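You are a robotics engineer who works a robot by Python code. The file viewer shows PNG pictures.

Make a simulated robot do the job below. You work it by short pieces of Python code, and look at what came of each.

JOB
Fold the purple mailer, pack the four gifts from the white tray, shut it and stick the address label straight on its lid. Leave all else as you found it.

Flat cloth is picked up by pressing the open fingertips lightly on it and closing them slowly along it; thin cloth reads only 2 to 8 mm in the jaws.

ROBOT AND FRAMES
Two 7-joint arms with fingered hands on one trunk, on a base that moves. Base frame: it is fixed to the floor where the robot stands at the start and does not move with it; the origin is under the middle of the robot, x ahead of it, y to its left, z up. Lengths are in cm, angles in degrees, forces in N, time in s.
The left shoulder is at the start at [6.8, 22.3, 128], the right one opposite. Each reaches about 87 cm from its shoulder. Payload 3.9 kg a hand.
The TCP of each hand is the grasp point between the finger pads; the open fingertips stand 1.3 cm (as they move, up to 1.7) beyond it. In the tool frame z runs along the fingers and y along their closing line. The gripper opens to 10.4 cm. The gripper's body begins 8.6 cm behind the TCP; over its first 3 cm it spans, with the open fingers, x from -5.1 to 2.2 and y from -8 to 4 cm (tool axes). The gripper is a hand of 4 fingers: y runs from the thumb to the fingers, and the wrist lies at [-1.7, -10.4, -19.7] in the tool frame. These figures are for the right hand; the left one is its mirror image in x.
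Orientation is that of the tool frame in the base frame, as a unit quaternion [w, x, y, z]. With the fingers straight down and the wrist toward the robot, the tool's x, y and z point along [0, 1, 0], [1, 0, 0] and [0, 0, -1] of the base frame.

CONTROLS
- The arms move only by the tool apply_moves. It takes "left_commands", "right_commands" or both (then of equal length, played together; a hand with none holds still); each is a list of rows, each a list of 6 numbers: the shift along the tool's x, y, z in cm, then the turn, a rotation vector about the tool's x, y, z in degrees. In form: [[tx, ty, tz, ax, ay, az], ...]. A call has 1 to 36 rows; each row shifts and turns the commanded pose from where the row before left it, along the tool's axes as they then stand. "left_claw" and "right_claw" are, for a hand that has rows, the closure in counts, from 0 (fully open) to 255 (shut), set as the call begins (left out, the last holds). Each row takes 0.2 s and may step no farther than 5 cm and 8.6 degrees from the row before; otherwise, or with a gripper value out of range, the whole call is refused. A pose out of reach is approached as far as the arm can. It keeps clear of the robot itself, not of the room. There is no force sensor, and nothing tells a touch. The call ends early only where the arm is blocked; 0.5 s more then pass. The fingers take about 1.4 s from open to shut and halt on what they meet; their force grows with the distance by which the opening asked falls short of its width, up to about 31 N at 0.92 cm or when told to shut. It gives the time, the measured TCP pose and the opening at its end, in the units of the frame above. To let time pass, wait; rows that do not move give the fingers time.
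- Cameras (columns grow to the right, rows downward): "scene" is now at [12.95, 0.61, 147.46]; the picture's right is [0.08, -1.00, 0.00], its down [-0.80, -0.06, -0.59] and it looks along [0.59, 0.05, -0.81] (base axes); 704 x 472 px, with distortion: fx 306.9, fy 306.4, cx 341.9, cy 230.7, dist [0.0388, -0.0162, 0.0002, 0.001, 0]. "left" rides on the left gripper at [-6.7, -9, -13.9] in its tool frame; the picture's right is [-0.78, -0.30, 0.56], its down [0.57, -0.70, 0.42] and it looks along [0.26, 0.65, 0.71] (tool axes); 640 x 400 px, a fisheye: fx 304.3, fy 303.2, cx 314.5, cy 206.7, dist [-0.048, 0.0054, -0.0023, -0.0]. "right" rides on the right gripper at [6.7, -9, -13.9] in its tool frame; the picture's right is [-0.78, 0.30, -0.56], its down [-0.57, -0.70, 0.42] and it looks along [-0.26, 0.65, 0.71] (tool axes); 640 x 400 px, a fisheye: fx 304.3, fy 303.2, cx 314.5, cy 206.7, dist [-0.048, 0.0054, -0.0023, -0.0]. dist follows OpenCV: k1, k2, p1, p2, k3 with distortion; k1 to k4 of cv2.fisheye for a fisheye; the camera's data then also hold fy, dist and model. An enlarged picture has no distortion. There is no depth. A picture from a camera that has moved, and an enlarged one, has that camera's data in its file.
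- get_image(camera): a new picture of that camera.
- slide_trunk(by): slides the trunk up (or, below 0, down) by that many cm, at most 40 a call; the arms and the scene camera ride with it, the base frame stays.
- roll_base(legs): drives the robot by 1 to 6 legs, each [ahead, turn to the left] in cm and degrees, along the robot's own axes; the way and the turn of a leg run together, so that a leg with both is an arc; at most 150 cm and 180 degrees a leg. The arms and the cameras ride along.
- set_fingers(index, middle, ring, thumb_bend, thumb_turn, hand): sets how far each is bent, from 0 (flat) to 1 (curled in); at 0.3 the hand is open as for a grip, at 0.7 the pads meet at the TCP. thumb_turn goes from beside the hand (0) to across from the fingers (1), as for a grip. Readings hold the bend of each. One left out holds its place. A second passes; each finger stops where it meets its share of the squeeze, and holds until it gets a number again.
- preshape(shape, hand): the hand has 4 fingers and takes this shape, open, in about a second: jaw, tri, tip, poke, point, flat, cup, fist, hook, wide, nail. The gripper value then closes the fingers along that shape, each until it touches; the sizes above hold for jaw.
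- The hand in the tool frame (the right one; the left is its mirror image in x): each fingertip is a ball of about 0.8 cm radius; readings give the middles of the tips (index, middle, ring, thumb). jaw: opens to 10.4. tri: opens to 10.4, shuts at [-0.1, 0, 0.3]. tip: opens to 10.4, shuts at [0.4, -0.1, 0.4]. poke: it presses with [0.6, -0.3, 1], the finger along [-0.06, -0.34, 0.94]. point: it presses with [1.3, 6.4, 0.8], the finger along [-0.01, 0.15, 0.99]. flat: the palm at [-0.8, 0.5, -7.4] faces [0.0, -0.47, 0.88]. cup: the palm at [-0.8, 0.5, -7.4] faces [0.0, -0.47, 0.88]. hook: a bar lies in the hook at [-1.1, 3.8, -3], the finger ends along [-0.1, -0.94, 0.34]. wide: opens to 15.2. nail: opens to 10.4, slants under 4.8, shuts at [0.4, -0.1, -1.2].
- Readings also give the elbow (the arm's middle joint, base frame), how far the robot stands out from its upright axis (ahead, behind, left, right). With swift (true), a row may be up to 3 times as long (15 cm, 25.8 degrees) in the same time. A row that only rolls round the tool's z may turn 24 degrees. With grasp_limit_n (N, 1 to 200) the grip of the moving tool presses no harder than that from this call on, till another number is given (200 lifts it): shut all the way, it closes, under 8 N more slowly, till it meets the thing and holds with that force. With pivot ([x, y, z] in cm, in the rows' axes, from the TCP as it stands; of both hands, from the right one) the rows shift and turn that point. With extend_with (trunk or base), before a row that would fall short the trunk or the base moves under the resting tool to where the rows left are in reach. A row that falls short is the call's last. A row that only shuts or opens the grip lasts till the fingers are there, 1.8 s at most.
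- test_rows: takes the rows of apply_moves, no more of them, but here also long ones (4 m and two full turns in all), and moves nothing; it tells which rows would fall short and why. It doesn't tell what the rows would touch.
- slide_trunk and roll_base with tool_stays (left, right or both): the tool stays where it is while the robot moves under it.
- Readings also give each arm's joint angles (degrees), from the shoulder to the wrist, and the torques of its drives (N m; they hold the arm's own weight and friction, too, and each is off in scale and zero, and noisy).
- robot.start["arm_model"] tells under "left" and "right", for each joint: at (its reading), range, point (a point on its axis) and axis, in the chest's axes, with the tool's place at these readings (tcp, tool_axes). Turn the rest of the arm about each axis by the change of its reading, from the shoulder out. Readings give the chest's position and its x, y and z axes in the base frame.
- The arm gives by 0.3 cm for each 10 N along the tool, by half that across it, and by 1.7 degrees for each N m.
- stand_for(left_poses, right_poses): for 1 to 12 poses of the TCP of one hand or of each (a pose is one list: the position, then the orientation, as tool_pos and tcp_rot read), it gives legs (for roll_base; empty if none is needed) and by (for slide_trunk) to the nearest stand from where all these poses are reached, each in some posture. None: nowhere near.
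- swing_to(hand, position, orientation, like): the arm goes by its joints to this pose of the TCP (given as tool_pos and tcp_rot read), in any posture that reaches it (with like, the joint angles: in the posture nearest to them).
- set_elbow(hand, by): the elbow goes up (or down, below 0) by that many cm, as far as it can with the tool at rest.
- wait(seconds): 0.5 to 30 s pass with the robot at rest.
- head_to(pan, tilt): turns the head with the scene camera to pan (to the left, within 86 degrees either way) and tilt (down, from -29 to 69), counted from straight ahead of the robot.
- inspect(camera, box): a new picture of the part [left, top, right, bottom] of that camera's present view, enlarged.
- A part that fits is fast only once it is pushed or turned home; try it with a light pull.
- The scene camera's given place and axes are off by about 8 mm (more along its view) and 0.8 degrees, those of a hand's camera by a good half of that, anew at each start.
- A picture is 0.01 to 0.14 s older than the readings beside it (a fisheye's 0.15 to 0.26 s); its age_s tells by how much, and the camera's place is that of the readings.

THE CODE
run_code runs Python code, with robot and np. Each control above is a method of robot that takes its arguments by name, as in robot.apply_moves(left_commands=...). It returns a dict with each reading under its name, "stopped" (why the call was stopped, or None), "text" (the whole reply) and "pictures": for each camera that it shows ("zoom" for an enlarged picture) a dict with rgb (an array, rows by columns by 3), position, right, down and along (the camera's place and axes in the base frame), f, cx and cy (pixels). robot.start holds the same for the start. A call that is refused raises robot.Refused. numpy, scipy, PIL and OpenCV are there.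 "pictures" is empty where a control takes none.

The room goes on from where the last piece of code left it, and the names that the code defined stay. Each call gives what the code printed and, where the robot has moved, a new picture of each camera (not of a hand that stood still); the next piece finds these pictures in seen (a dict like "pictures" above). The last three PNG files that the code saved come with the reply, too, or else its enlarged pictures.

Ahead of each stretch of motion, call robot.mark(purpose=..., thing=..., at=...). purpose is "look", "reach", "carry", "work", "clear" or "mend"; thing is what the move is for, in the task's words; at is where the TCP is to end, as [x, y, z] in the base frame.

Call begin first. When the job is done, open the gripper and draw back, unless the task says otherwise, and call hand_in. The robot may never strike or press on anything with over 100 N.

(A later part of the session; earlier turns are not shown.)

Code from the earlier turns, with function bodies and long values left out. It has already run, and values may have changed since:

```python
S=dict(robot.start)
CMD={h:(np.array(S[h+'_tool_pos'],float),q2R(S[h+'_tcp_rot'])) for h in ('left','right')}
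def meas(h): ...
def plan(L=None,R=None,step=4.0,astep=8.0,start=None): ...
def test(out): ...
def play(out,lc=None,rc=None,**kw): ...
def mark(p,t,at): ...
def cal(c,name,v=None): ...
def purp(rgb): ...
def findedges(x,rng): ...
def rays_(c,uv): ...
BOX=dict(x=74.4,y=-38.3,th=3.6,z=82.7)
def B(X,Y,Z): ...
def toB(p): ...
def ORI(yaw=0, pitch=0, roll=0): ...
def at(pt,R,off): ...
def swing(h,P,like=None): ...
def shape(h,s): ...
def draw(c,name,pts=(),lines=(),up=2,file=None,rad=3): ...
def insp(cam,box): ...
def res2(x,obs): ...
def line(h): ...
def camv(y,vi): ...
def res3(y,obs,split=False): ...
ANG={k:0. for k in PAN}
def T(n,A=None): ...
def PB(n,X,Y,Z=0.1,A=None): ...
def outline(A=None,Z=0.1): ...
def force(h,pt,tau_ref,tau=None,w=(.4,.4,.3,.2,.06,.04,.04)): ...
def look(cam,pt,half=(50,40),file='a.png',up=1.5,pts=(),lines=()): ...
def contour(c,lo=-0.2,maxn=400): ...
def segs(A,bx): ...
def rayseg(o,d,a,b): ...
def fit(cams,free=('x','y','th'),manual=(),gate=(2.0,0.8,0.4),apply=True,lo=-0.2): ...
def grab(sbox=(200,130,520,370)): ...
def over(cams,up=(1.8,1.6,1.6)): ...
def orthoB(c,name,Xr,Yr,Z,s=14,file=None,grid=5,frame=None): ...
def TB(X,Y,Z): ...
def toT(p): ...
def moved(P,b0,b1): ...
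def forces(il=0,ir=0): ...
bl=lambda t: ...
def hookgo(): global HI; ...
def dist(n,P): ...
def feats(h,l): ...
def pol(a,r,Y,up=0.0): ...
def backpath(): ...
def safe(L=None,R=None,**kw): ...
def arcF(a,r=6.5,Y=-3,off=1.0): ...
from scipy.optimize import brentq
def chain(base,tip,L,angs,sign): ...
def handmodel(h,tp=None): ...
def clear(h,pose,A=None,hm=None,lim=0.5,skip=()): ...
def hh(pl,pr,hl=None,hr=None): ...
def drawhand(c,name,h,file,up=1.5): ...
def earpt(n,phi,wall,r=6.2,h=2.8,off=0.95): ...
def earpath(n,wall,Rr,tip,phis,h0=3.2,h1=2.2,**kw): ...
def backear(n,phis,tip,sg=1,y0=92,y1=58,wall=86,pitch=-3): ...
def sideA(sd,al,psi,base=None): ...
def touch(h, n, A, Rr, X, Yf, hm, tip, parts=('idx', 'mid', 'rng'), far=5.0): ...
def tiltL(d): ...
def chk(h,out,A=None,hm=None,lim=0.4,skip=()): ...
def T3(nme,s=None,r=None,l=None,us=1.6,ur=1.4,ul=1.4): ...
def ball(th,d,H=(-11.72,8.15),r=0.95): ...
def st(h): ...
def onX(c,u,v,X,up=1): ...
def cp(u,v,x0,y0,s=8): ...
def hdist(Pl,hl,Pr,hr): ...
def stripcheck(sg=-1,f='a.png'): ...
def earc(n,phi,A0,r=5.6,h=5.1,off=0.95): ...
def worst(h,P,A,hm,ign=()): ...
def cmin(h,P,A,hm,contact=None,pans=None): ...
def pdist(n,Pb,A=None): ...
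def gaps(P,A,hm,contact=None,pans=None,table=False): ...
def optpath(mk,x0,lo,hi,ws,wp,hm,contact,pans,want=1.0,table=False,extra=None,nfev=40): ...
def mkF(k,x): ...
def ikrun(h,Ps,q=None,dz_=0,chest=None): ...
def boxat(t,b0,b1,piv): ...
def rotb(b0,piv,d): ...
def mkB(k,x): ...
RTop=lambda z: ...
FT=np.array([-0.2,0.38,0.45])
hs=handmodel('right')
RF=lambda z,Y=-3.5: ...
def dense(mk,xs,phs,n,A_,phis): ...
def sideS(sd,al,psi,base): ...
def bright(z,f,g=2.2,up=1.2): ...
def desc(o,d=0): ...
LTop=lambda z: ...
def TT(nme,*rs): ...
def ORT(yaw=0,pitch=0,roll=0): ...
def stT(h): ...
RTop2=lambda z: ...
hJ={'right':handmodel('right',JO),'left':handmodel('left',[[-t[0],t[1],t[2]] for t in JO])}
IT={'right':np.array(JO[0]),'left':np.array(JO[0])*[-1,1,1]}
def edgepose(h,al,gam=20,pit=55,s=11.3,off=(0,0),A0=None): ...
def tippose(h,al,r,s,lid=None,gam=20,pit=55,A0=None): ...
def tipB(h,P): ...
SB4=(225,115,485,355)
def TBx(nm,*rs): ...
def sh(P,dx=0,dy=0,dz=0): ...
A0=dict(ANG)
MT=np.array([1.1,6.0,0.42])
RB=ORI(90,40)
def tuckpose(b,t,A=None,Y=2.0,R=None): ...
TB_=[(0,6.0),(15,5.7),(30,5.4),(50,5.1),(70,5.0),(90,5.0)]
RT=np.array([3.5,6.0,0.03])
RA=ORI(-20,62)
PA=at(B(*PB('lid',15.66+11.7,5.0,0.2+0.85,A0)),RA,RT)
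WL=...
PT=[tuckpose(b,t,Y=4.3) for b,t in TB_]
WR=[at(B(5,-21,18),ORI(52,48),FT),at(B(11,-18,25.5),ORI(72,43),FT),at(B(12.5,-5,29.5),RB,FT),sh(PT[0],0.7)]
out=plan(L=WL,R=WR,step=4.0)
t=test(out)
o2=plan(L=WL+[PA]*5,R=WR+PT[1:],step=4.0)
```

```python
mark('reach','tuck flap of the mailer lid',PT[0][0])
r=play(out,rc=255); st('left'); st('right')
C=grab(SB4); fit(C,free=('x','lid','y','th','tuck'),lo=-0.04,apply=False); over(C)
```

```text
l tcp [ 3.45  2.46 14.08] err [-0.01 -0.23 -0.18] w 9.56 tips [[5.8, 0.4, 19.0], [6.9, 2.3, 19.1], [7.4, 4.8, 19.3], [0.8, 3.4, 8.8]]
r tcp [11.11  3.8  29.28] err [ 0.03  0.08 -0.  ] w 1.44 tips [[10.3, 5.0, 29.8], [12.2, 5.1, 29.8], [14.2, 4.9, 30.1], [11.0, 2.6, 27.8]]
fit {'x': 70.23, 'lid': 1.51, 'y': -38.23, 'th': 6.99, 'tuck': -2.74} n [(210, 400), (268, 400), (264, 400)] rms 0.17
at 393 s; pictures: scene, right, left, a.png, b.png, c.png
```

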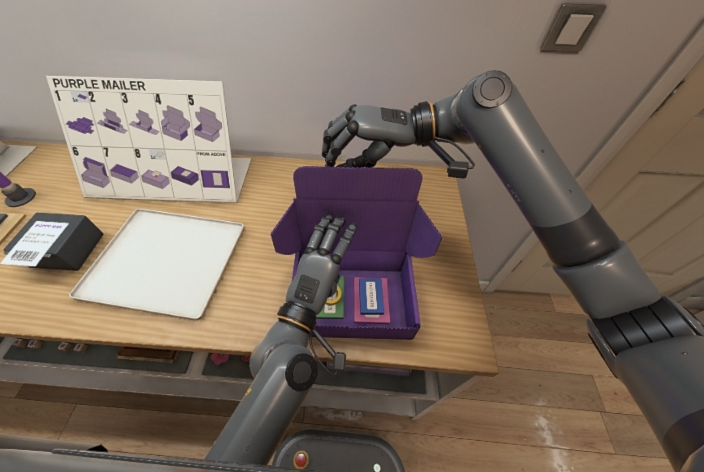

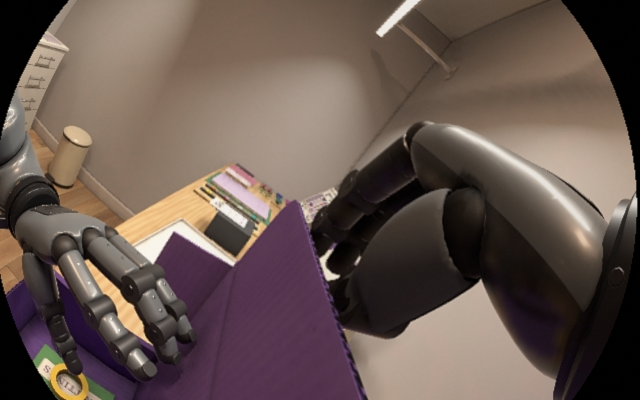

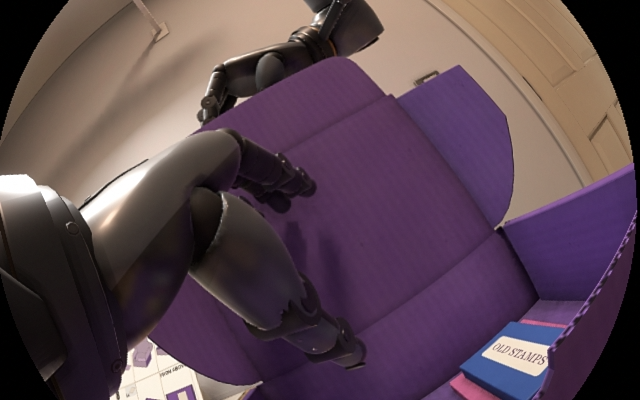

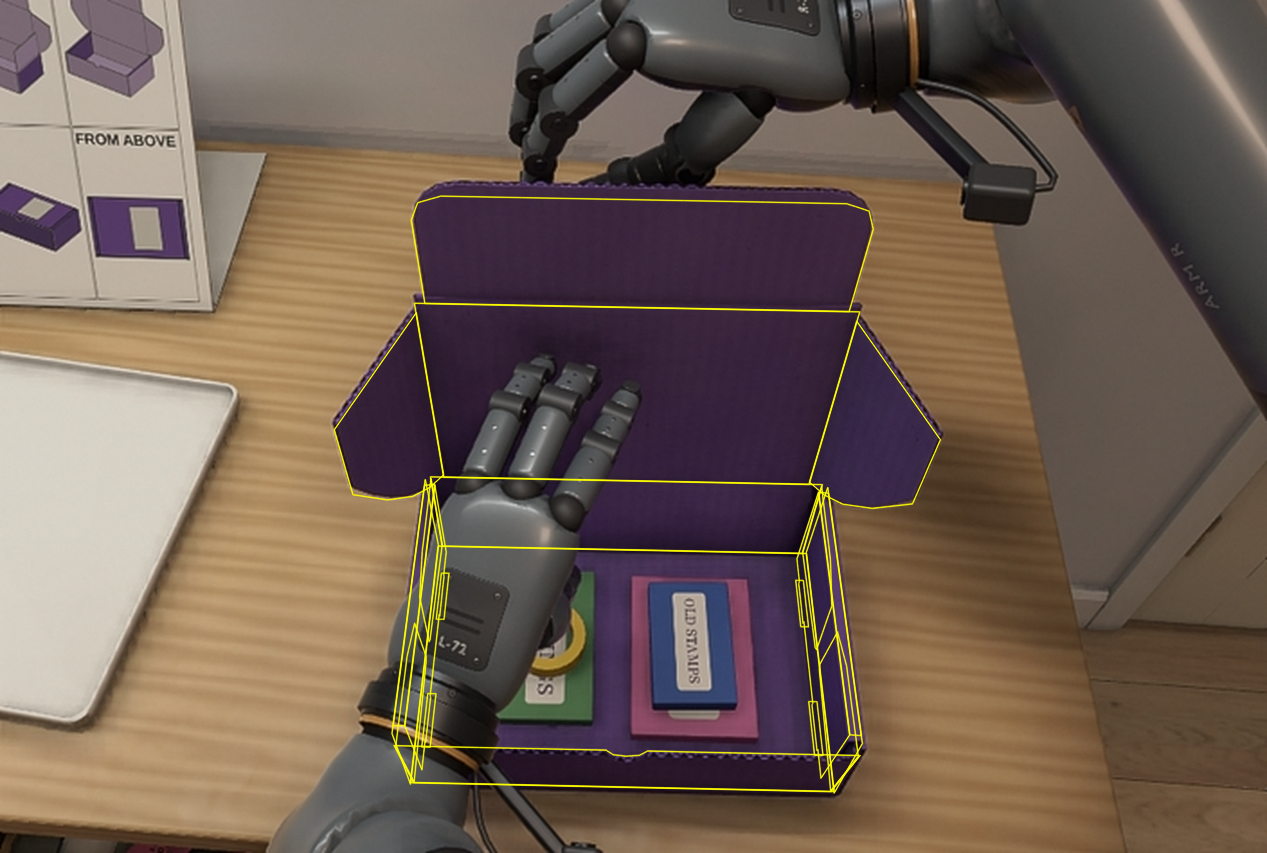

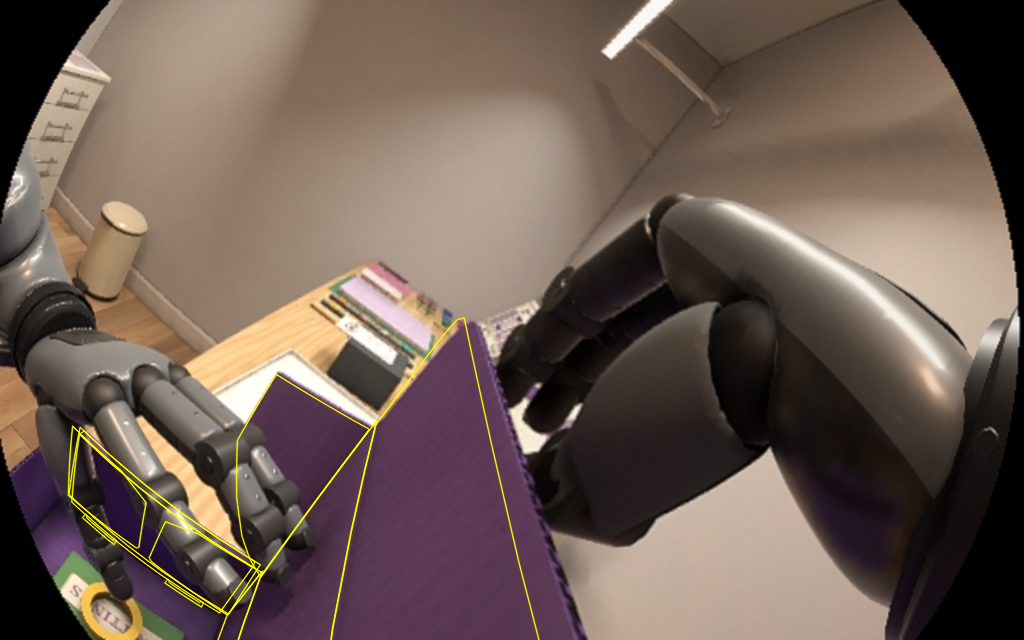

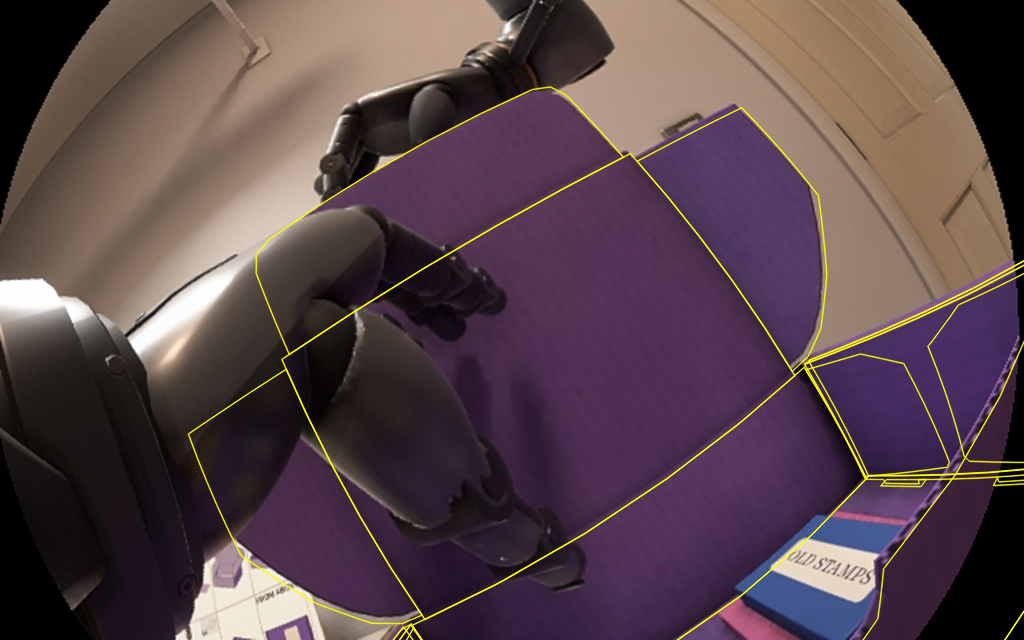

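```python
mark('work','tuck flap of the mailer lid',PT[-1][0])
PA2=sh(PA,0.15,0.1,0.15)
safe(L=[PA2]*3,R=PT[:3],step=1.0,rc=255,grasp_limit_n=25); st('left'); st('right')
ANG.update(tuck=28)
C=grab(SB4); fit(C,free=('x','lid','y','th','tuck'),lo=-0.04); over(C)
```

```text
l tcp [ 3.78  2.63 14.37] err [-0.07 -0.15 -0.04] w 9.56 tips [[6.1, 0.5, 19.3], [7.2, 2.5, 19.4], [7.6, 4.9, 19.4], [1.2, 3.6, 9.0]]
r tcp [ 7.4   3.71 28.83] err [ 0.16 -0.01 -0.03] w 0.0 tips [[6.6, 4.3, 28.7], [8.5, 4.1, 28.8], [10.5, 4.2, 29.2], [7.5, 3.5, 28.6]]
fit {'x': 69.57, 'lid': 4.09, 'y': -37.4, 'th': 1.53, 'tuck': 18.95} n [(183, 400), (276, 400), (186, 400)] rms 0.20
at 394 s; pictures: scene, right, left, a.png, b.png, c.png
```

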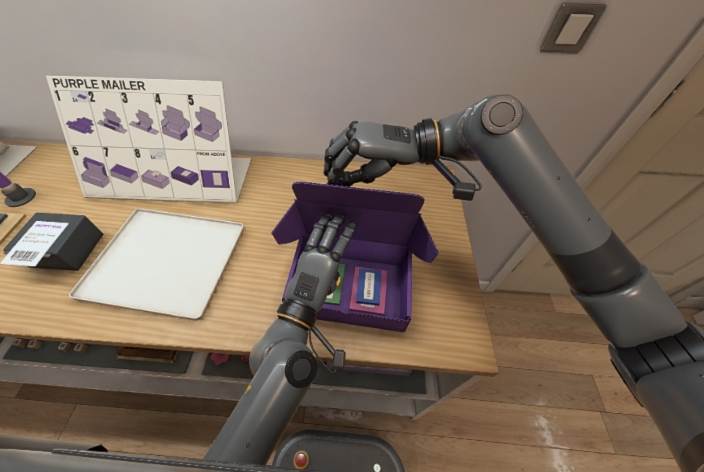

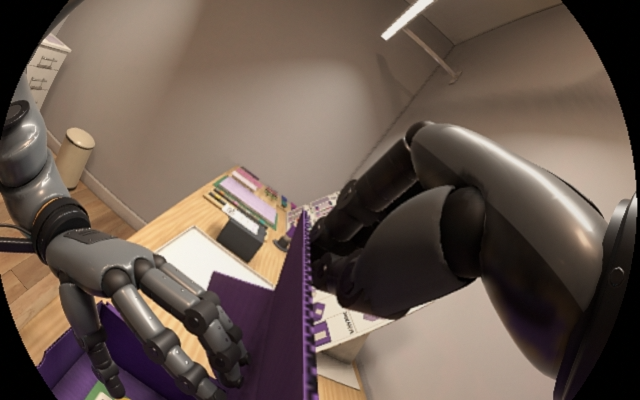

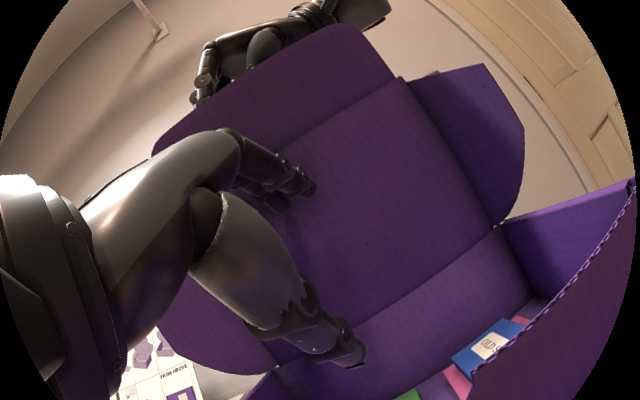

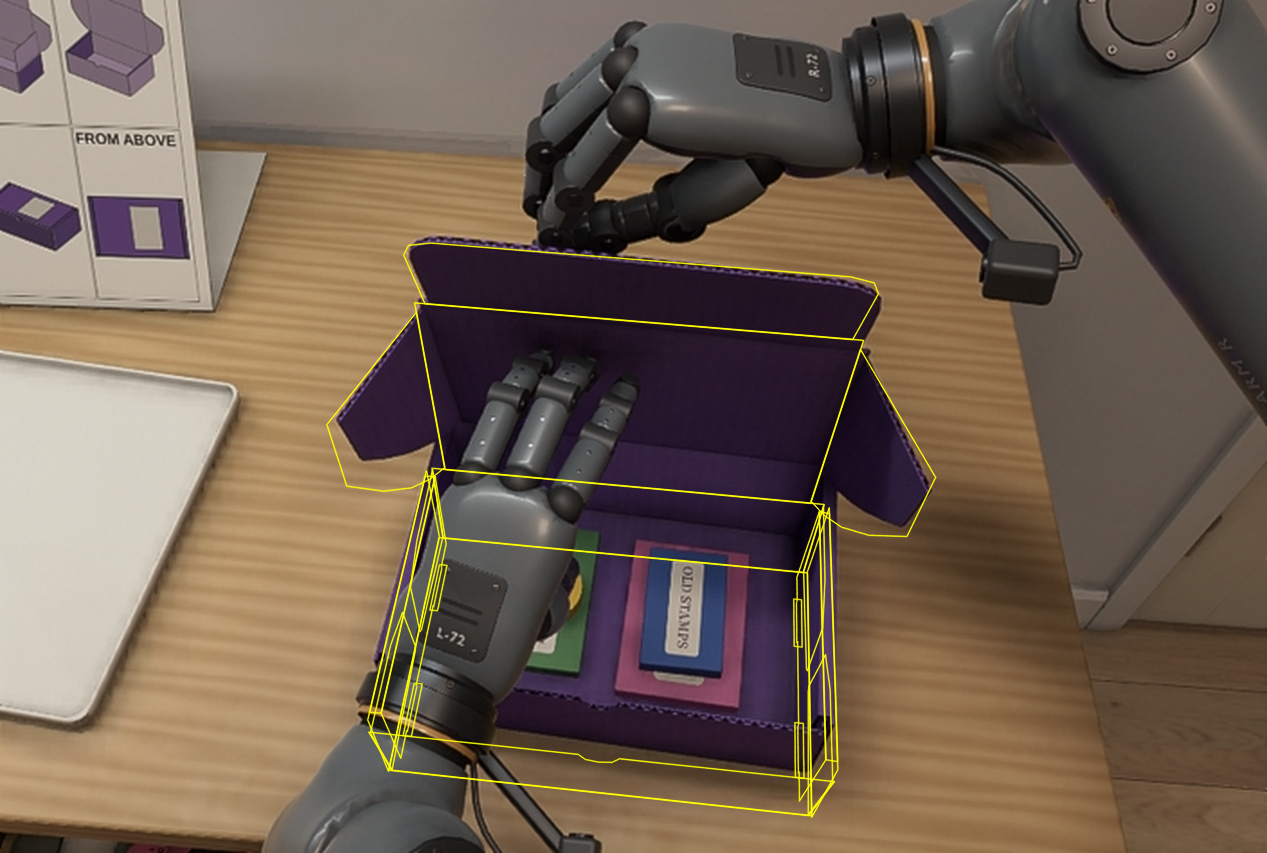

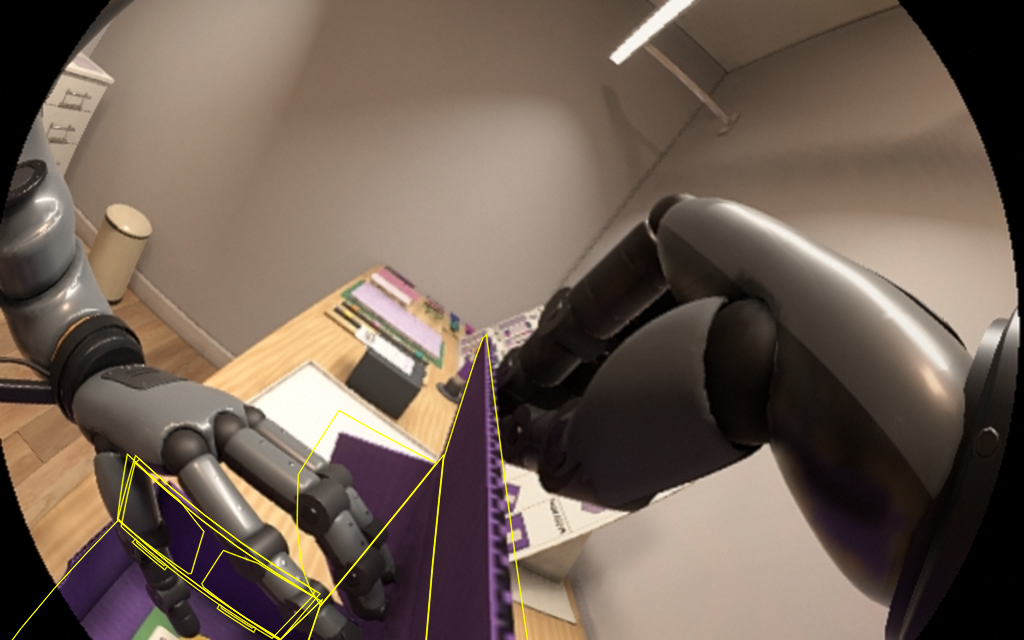

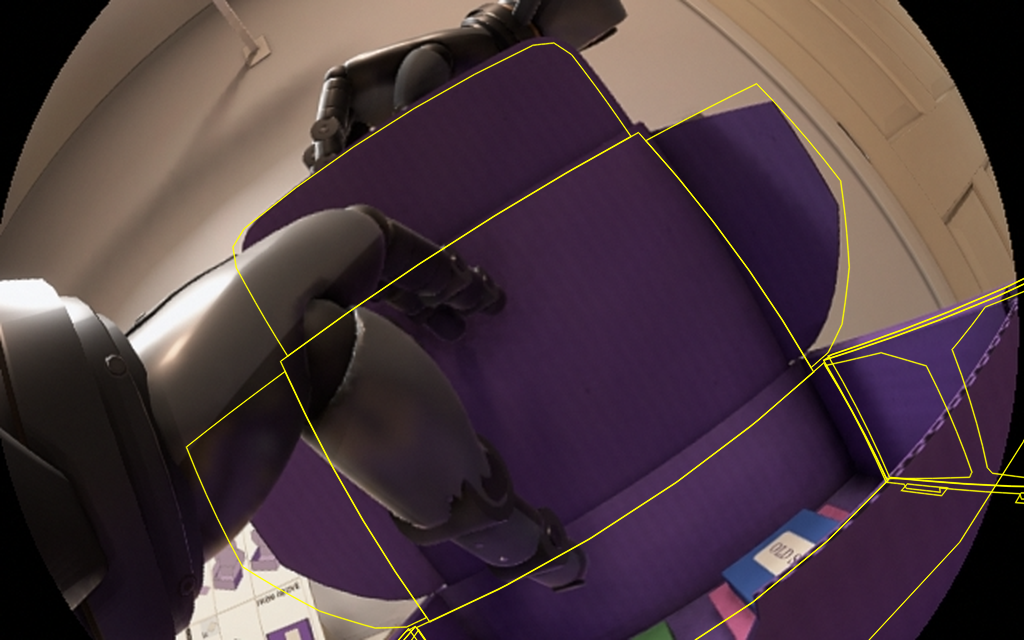

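```python
BOX.update(x=72.9,y=-37.6,th=1.5); ANG.update(lid=18,tuck=8)
fit(C,free=('x','lid','y','th','tuck'),lo=-0.04); fit(C,free=('x','lid','y','th','tuck','flL','flR','B'),gate=(0.6,0.3),lo=-0.04); over(C)
st('left'); st('right'); print(clear('left',meas('left'),lim=1.2),clear('right',meas('right'),lim=0.6))
```

```text
fit {'x': 72.26, 'lid': 14.82, 'y': -37.4, 'th': 0.34, 'tuck': 5.07} n [(186, 400), (297, 400), (202, 400)] rms 0.19 
fit {'x': 72.33, 'lid': 5.45, 'y': -37.46, 'th': 0.68, 'tuck': 8.86, 'flL': 53.88, 'flR': 57.26, 'B': 93.39} n [(168, 400), (286, 400), (174, 400)] rms 0.13 
l tcp [ 1.21  2.39 14.37] err [-0.06 -0.16 -0.04] w 9.56 tips [[3.7, 0.5, 19.3], [4.6, 2.6, 19.4], [4.8, 5.0, 19.4], [-1.5, 3.1, 9.0]]
r tcp [ 4.71  3.83 28.83] err [ 0.16  0.01 -0.03] w 0.0 tips [[3.9, 4.3, 28.7], [5.7, 4.4, 28.8], [7.7, 4.6, 29.2], [4.8, 3.6, 28.6]]
{'lid:idx3': 1.0, 'lid:mid3': 0.1, 'lid:rng3': -0.1} {'tuck:idx2': 0.0, 'tuck:idx3': -0.4, 'tuck:th1': 0.5, 'tuck:th2': 0.4}
at 394 s; pictures: a.png, b.png, c.png
```

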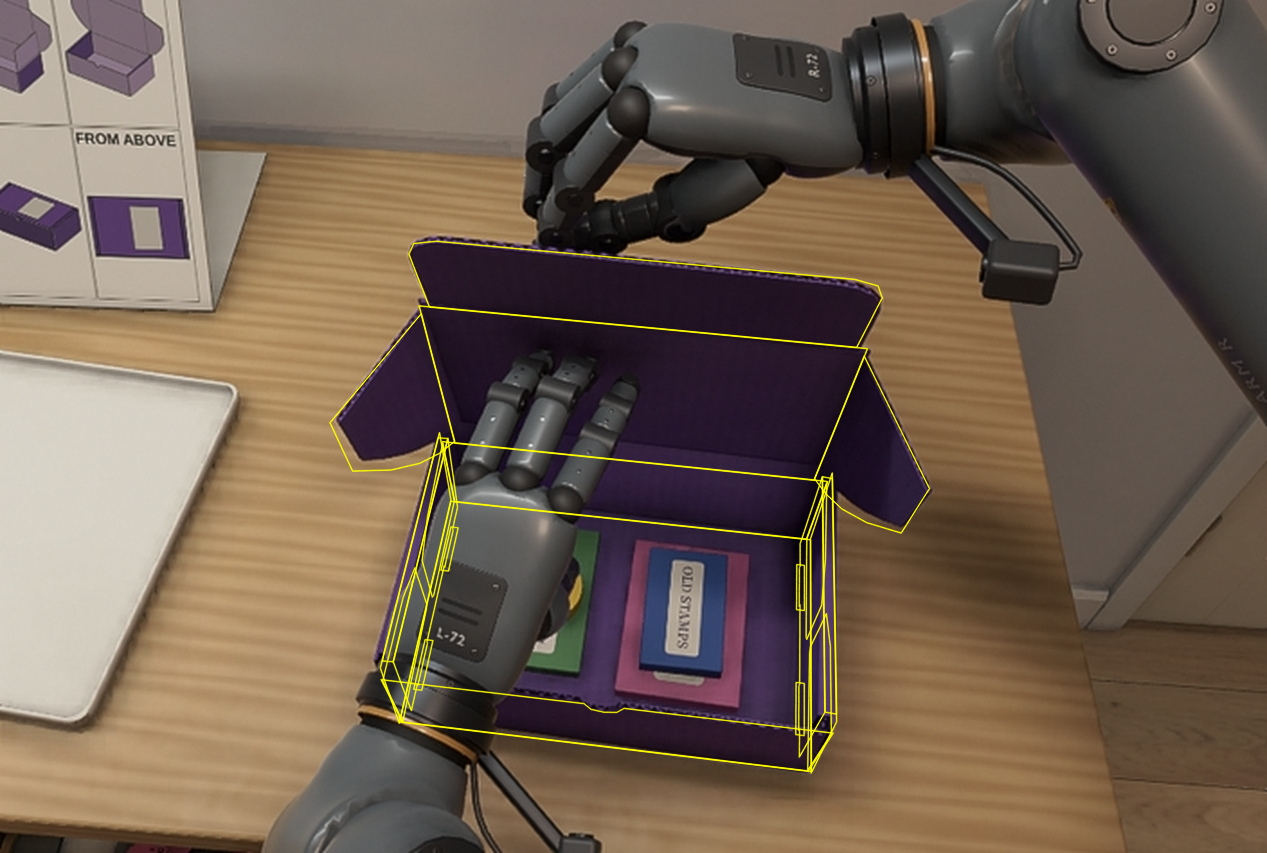

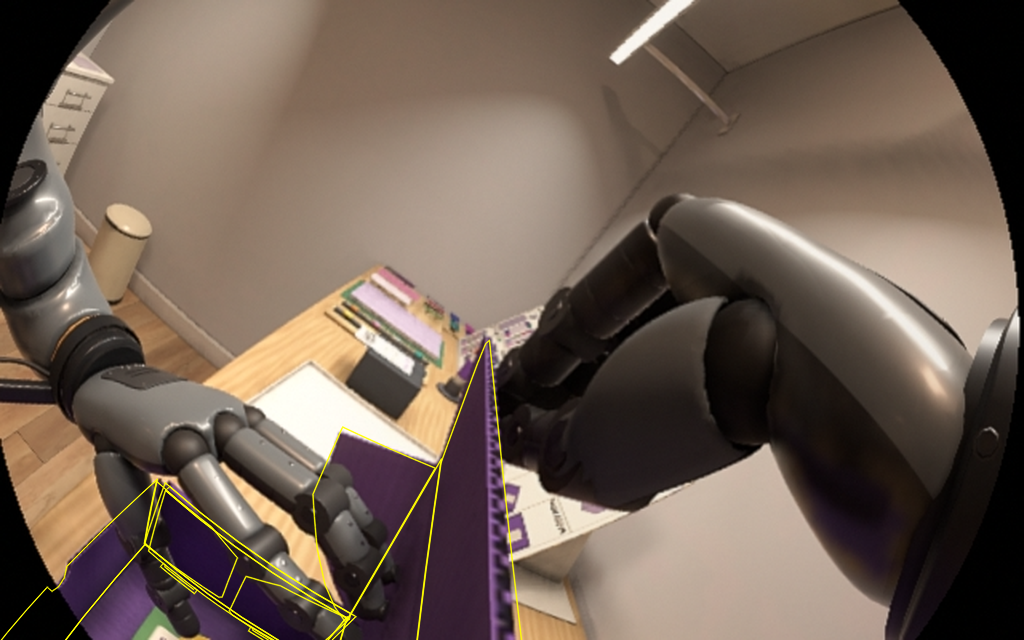

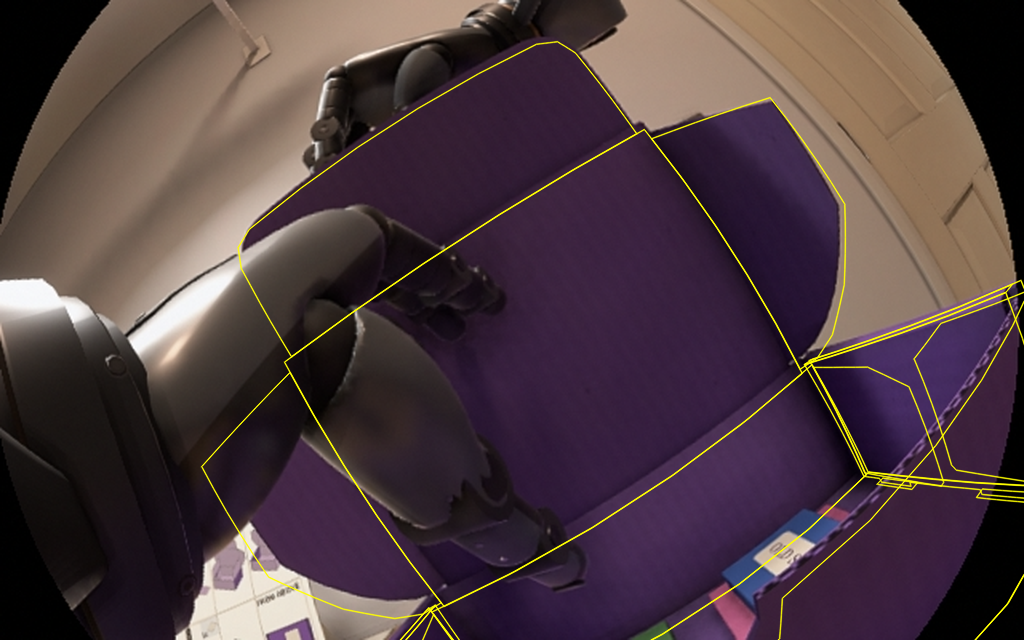

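```python
zs=look('scene',B(0,-10,6),(45,55),'a.png',up=1.5); bright(zs,'a.png',up=1.4)
zl=look('left',B(6,-11,8),(90,70),'b.png'); bright(zl,'b.png',up=1.5)
print(zs['rgb'].shape,zl['rgb'].shape)
```

```text
(474, 704, 3) (640, 640, 3)
at 398 s; pictures: a.png, b.png
```

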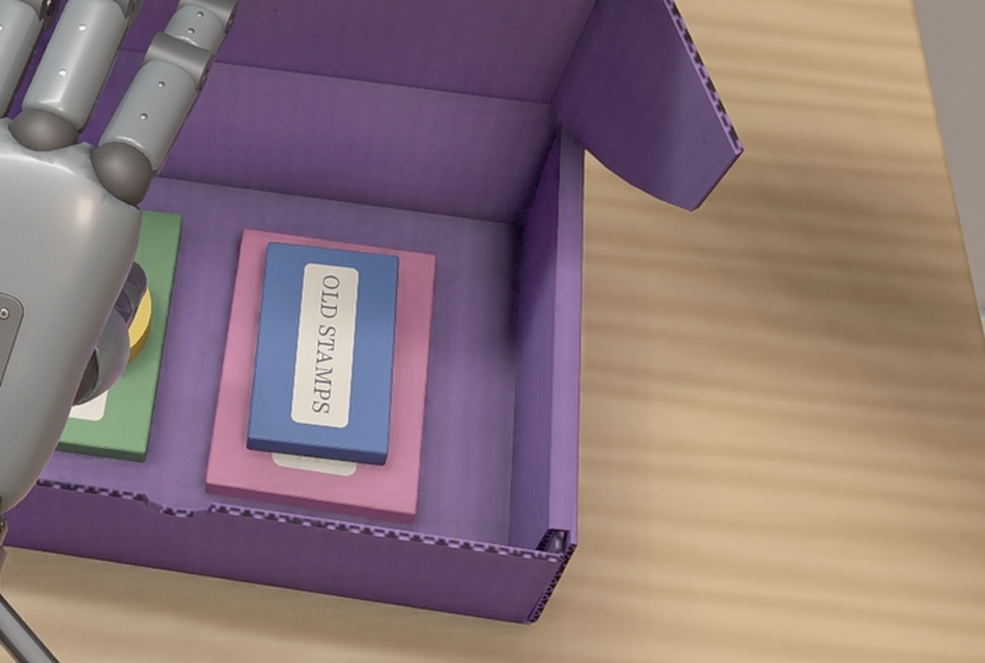

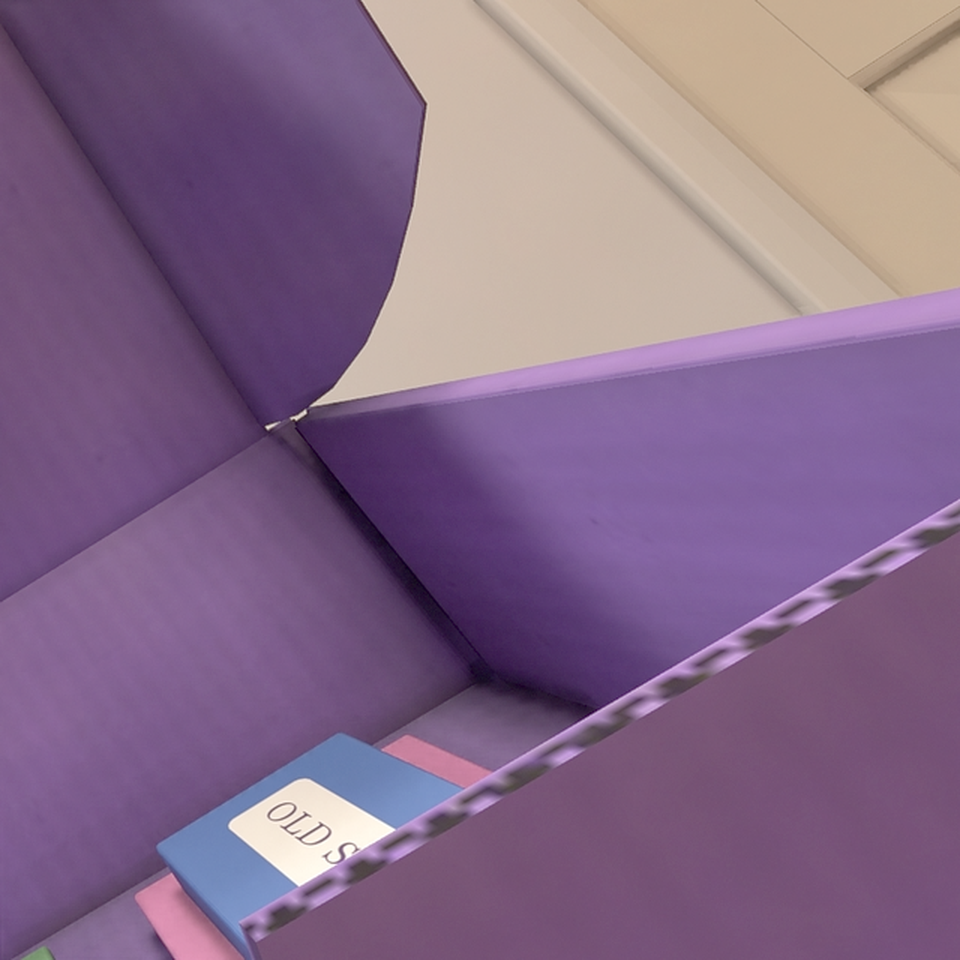

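```python
ANG.update(B=87,lid=15,tuck=5,flL=57,flR=56); BOX.update(x=72.6)
man=[('scene',zs,1.4,553,104,'lid',(15.66,-11.1)),('left',zl,1.5,266,428,'lid',(15.66,-11.1)),('scene',zs,1.4,515,222,'floor',(7.85,-11.5)),('scene',zs,1.4,693,209,'flR',(22.2,-18.07)),('left',zl,1.5,425,103,'flR',(22.2,-18.07)),('scene',zs,1.4,742,153,'flR',(27.95,-18.07)),('scene',zs,1.4,532,622,'floor',(-8.0,-12.3))]
fit(C,free=('x','lid','y','th','tuck','flR','flL','B'),manual=man,gate=(1.0,0.5,0.3),lo=-0.04); over(C)
st('left'); st('right'); print(clear('left',meas('left'),lim=1.2),clear('right',meas('right'),lim=0.6))
```

```text
fit {'x': 72.4, 'lid': 9.05, 'y': -37.46, 'th': 0.84, 'tuck': 7.26, 'flR': 56.48, 'flL': 52.54, 'B': 91.14} n [(169, 400), (286, 400), (170, 400)] rms 0.21 ('man', array([0.84, 0.82, 0.32, 0.2 , 0.36, 0.26, 0.24]))
l tcp [ 1.15  2.39 14.37] err [-0.06 -0.16 -0.04] w 9.56 tips [[3.6, 0.5, 19.3], [4.5, 2.6, 19.4], [4.7, 5.0, 19.4], [-1.6, 3.1, 9.0]]
r tcp [ 4.65  3.82 28.83] err [ 0.16  0.01 -0.03] w 0.0 tips [[3.8, 4.3, 28.7], [5.7, 4.3, 28.8], [7.6, 4.6, 29.2], [4.8, 3.6, 28.6]]
{'lid:idx3': 1.1, 'lid:mid3': 0.2, 'lid:rng3': -0.0} {'tuck:idx2': 0.0, 'tuck:idx3': -0.4, 'tuck:th1': 0.4, 'tuck:th2': 0.4}
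at 398 s; pictures: a.png, b.png, c.png
```

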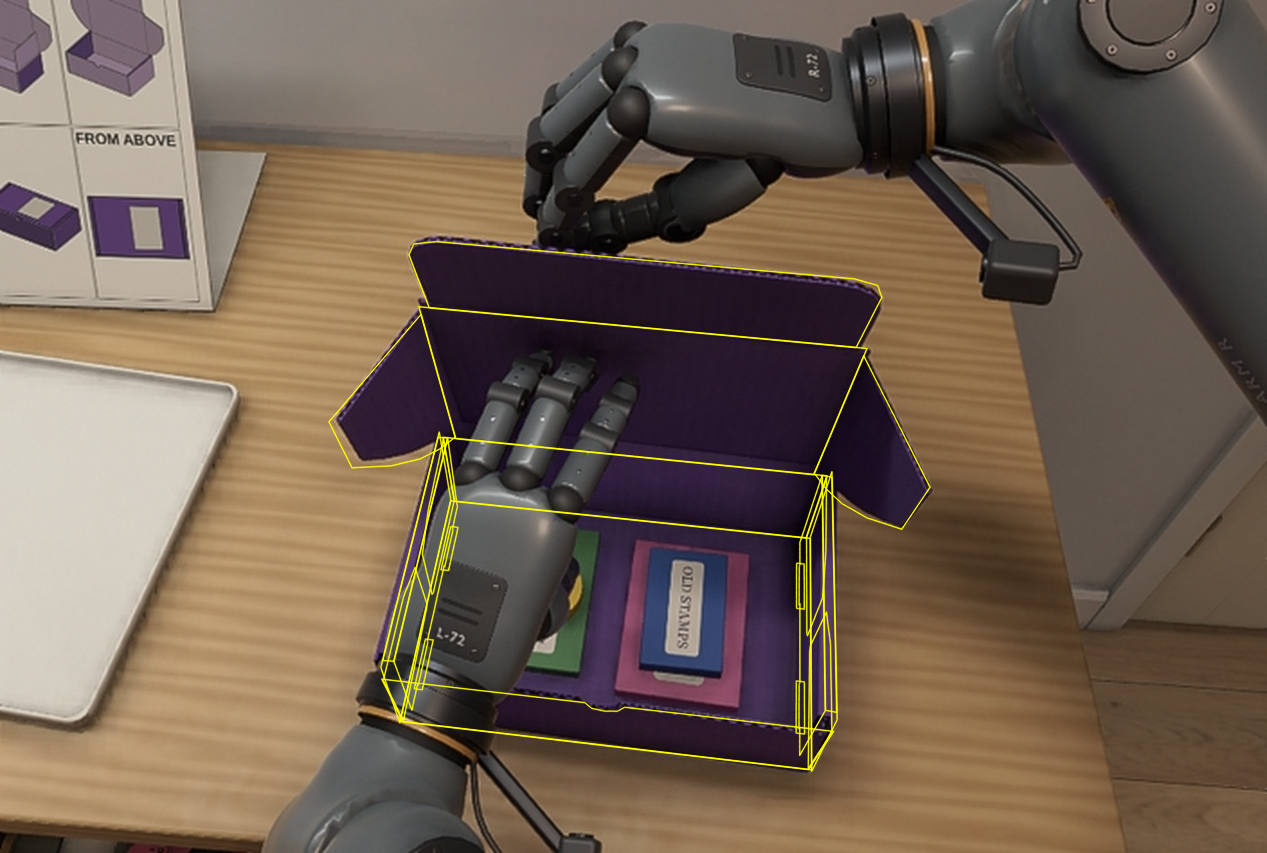

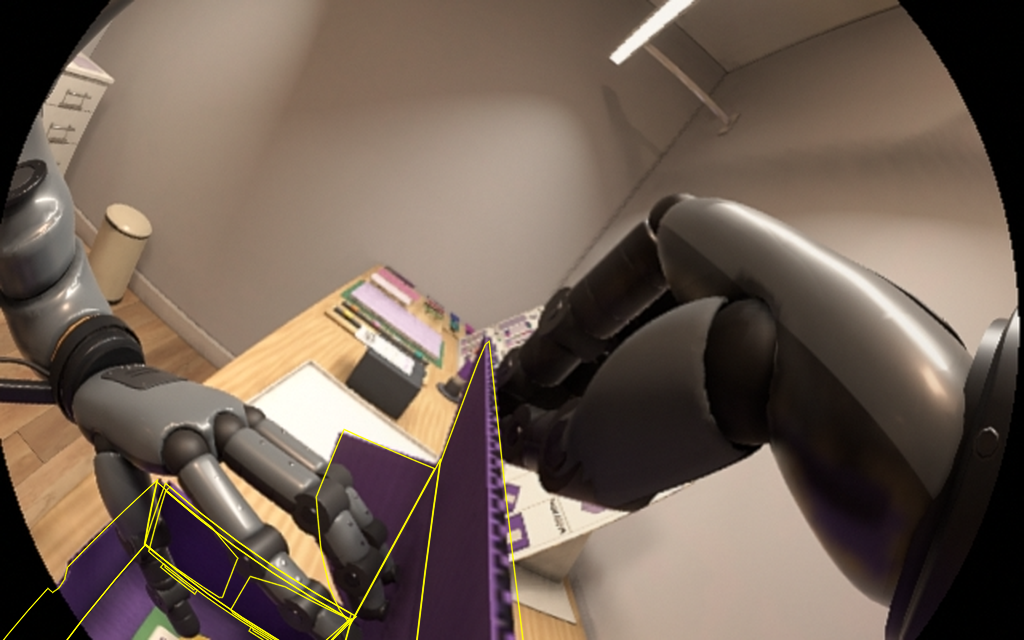

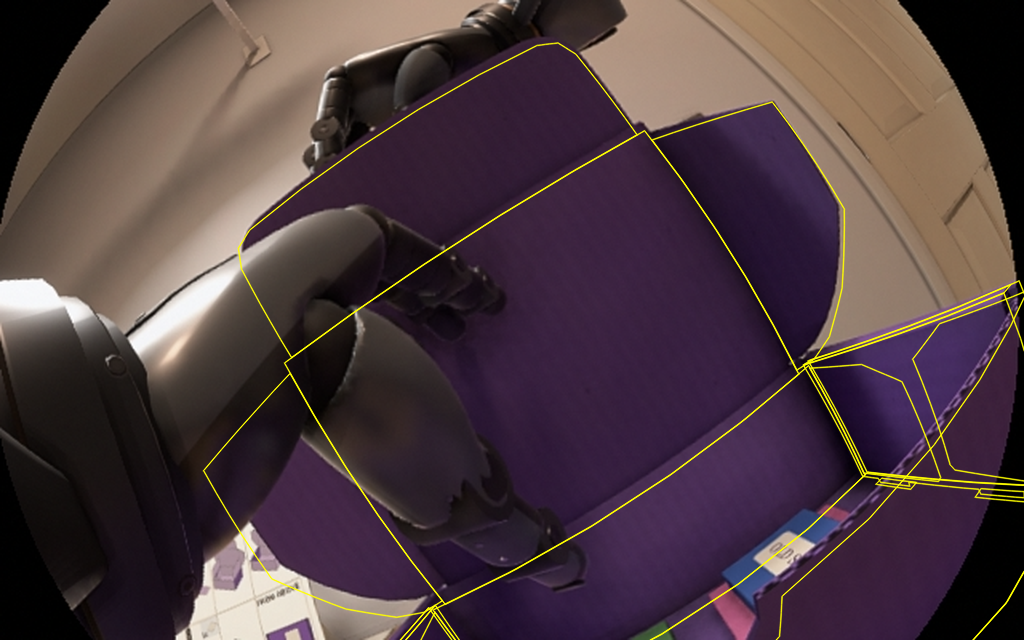

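```python
zsc,zlc=cal(zs,'scene'),cal(zl,'left')
TBx('hinge R',(zsc,553,104,1.4),(zlc,266,428,1.5)); print(np.round(PB('lid',15.66,-11.1,0.2),2))
TBx('floor rear R',(zsc,515,222,1.4),(zlc,482,682,1.5))
TBx('flap low',(zsc,693,209,1.4),(zlc,425,103,1.5)); print(np.round(PB('flR',22.2,-18.07,0.2),2))
TBx('wall top rear inner',(zsc,561,128,1.4),(zlc,297,424,1.5))
TBx('blue rear R',(zsc,398,255,1.4),(zlc,343,735,1.5)); TBx('blue rear L',(zsc,268,243,1.4),(zlc,158,846,1.5))
TBx('notch R',(zsc,213,507,1.4),(zlc,243,924,1.5))
```

```text
hinge R [  8.18 -11.39   8.57] [0.11, 0.11]
[  7.67 -11.1    7.82]
floor rear R [  7.89 -11.35   0.65] [0.03, 0.03]
flap low [  1.05 -14.92  13.57] [0.05, 0.05]
[  0.92 -14.91  13.25]
wall top rear inner [  7.29 -11.7    8.38] [0.11, 0.11]
blue rear R [ 4.53 -6.58  2.89] [0.06, 0.06]
blue rear L [ 4.32 -1.68  3.07] [0.04, 0.04]
notch R [-8.44 -0.68  8.27] [0.08, 0.08]
at 398 s; pictures: none, as the robot has not moved
```

```python
BOX.update(x=72.6); ANG.update(B=88,lid=13.5,tuck=7,flL=57,flR=56)
print(clear('left',meas('left'),lim=0.6),clear('right',meas('right'),lim=0.3))
hs=handmodel('right'); print(S['right_fingertips'])
B0=dict(BOX); A1=dict(ANG,lid=21)
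# box shift that keeps the prop on the lid
tipA=CMD['left'][0]+CMD['left'][1]@RT
def gapA(dx):
    R_,t_=T('lid',A1); return ((toB(tipA)-[dx,0,0]-t_)@R_)[2]-1.05
dx=brentq(gapA,0,4); print('dx',dx)
RB=CMD['right'][1]
TB_=[(20,5.6,0.8),(35,5.4,1),(50,5.2,1),(65,5.1,1),(80,5.1,1)]
PT=[sh(tuckpose(b,t,A=dict(ANG,lid=13.5+7.5*f),Y=4.2),dx*f) for b,t,f in TB_]
print([list(np.round(toB(P[0]+P[1]@FT),2)) for P in [CMD['right']]+PT])
yawA=np.degrees(np.arctan2(-CMD['left'][1][0,0],CMD['left'][1][1,0]))-BOX['th']; print(yawA)
PAs=[at(tipA+[0,0,dz],ORI(yawA,p),RT) for dz,p in ((-0.1,63),(-0.25,66),(-0.4,69),(-0.6,72),(-0.8,73))]
for (b,t,f),P,Q in zip(TB_,PT,PAs): print(b,clear('left',sh(Q,-dx*f),dict(A1,tuck=b),hJ['left'],1.2),hh(Q,P,hJ['left'],hs))
out=plan(L=PAs,R=PT,step=1.0); print(test(out)[:100],len(out['left']))
```

```text
{'lid:mid3': 0.5, 'lid:rng3': 0.3} {'tuck:idx2': -0.0, 'tuck:idx3': -0.5, 'tuck:th2': 0.3}
[[0.78, 0.36, 0.46], [-1.09, 0.28, 0.33], [-3.06, 0.59, 0.06], [-0.11, -0.31, 0.07]]
dx 1.5251769019927135
[[4.43, 4.41, 28.76], [2.75, 4.2, 28.01], [1.24, 4.2, 26.81], [0.32, 4.2, 25.48], [-0.25, 4.2, 24.08], [-0.51, 4.2, 22.73]]
-14.385320886023921
20 {'lid:idx3': 0.7, 'lid:mid2': 1.0, 'lid:mid3': 0.1, 'lid:rng2': 1.0, 'lid:rng3': -0.2} (5.3, 'mid1', 'idx3')
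35 {'lid:idx3': 1.1, 'lid:mid3': 0.4, 'lid:rng3': 0.1} (4.2, 'mid1', 'th2')
50 {'lid:idx3': 1.1, 'lid:mid3': 0.4, 'lid:rng3': 0.2} (3.1, 'mid1', 'th2')
65 {'lid:idx3': 1.2, 'lid:mid3': 0.5, 'lid:rng3': 0.2} (2.2, 'mid1', 'th2')
80 {'lid:mid3': 0.5, 'lid:rng3': 0.3, 'tuck:idx1': 1.1, 'tuck:idx2': 1.1, 'tuck:mid1': 0.9, 'tuck:mid2': 0.9} (1.2, 'mid1', 'th2')
every row is in reach
left fingertips at the last pose, as now bent (base frame): [[76.2, -36.8, 100 10
at 400 s; pictures: scene
```

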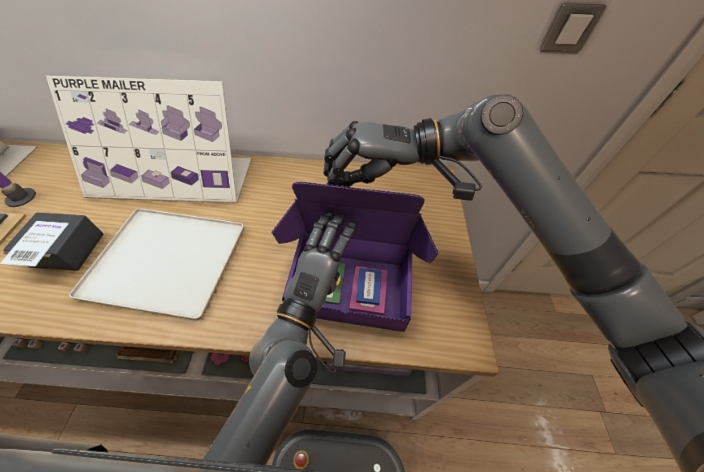

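```python
safe(L=PAs[:3],R=PT[:3],step=1.0); 
BOX.update(x=B0['x']+1.5); ANG.update(lid=21,tuck=48)
C=grab(SB4); fit(C,free=('x','lid','y','th','tuck'),lo=-0.04); over(C); st('left'); st('right')
print(clear('left',meas('left'),lim=1.2),clear('right',meas('right'),lim=0.6))
```

```text
fit {'x': 73.24, 'lid': 19.44, 'y': -37.31, 'th': -2.84, 'tuck': 48.02} n [(162, 400), (309, 400), (305, 400)] rms 0.22 
l tcp [ 0.71  2.12 13.41] err [-0.14 -0.17 -0.29] w 9.56 tips [[2.7, 0.5, 18.7], [3.4, 2.7, 18.8], [3.5, 5.2, 19.0], [-1.3, 2.5, 7.8]]
r tcp [-0.55  3.56 25.75] err [0.14 0.14 0.17] w 0.0 tips [[-1.4, 4.0, 25.6], [0.4, 4.2, 25.6], [2.3, 4.1, 25.7], [-0.3, 3.6, 25.5]]
{'lid:idx3': 1.0, 'lid:mid3': 0.3, 'lid:rng3': 0.2} {'tuck:idx3': -0.2, 'tuck:mid3': 0.6, 'tuck:th2': 0.1}
at 404 s; pictures: scene, right, left, a.png, b.png, c.png
```

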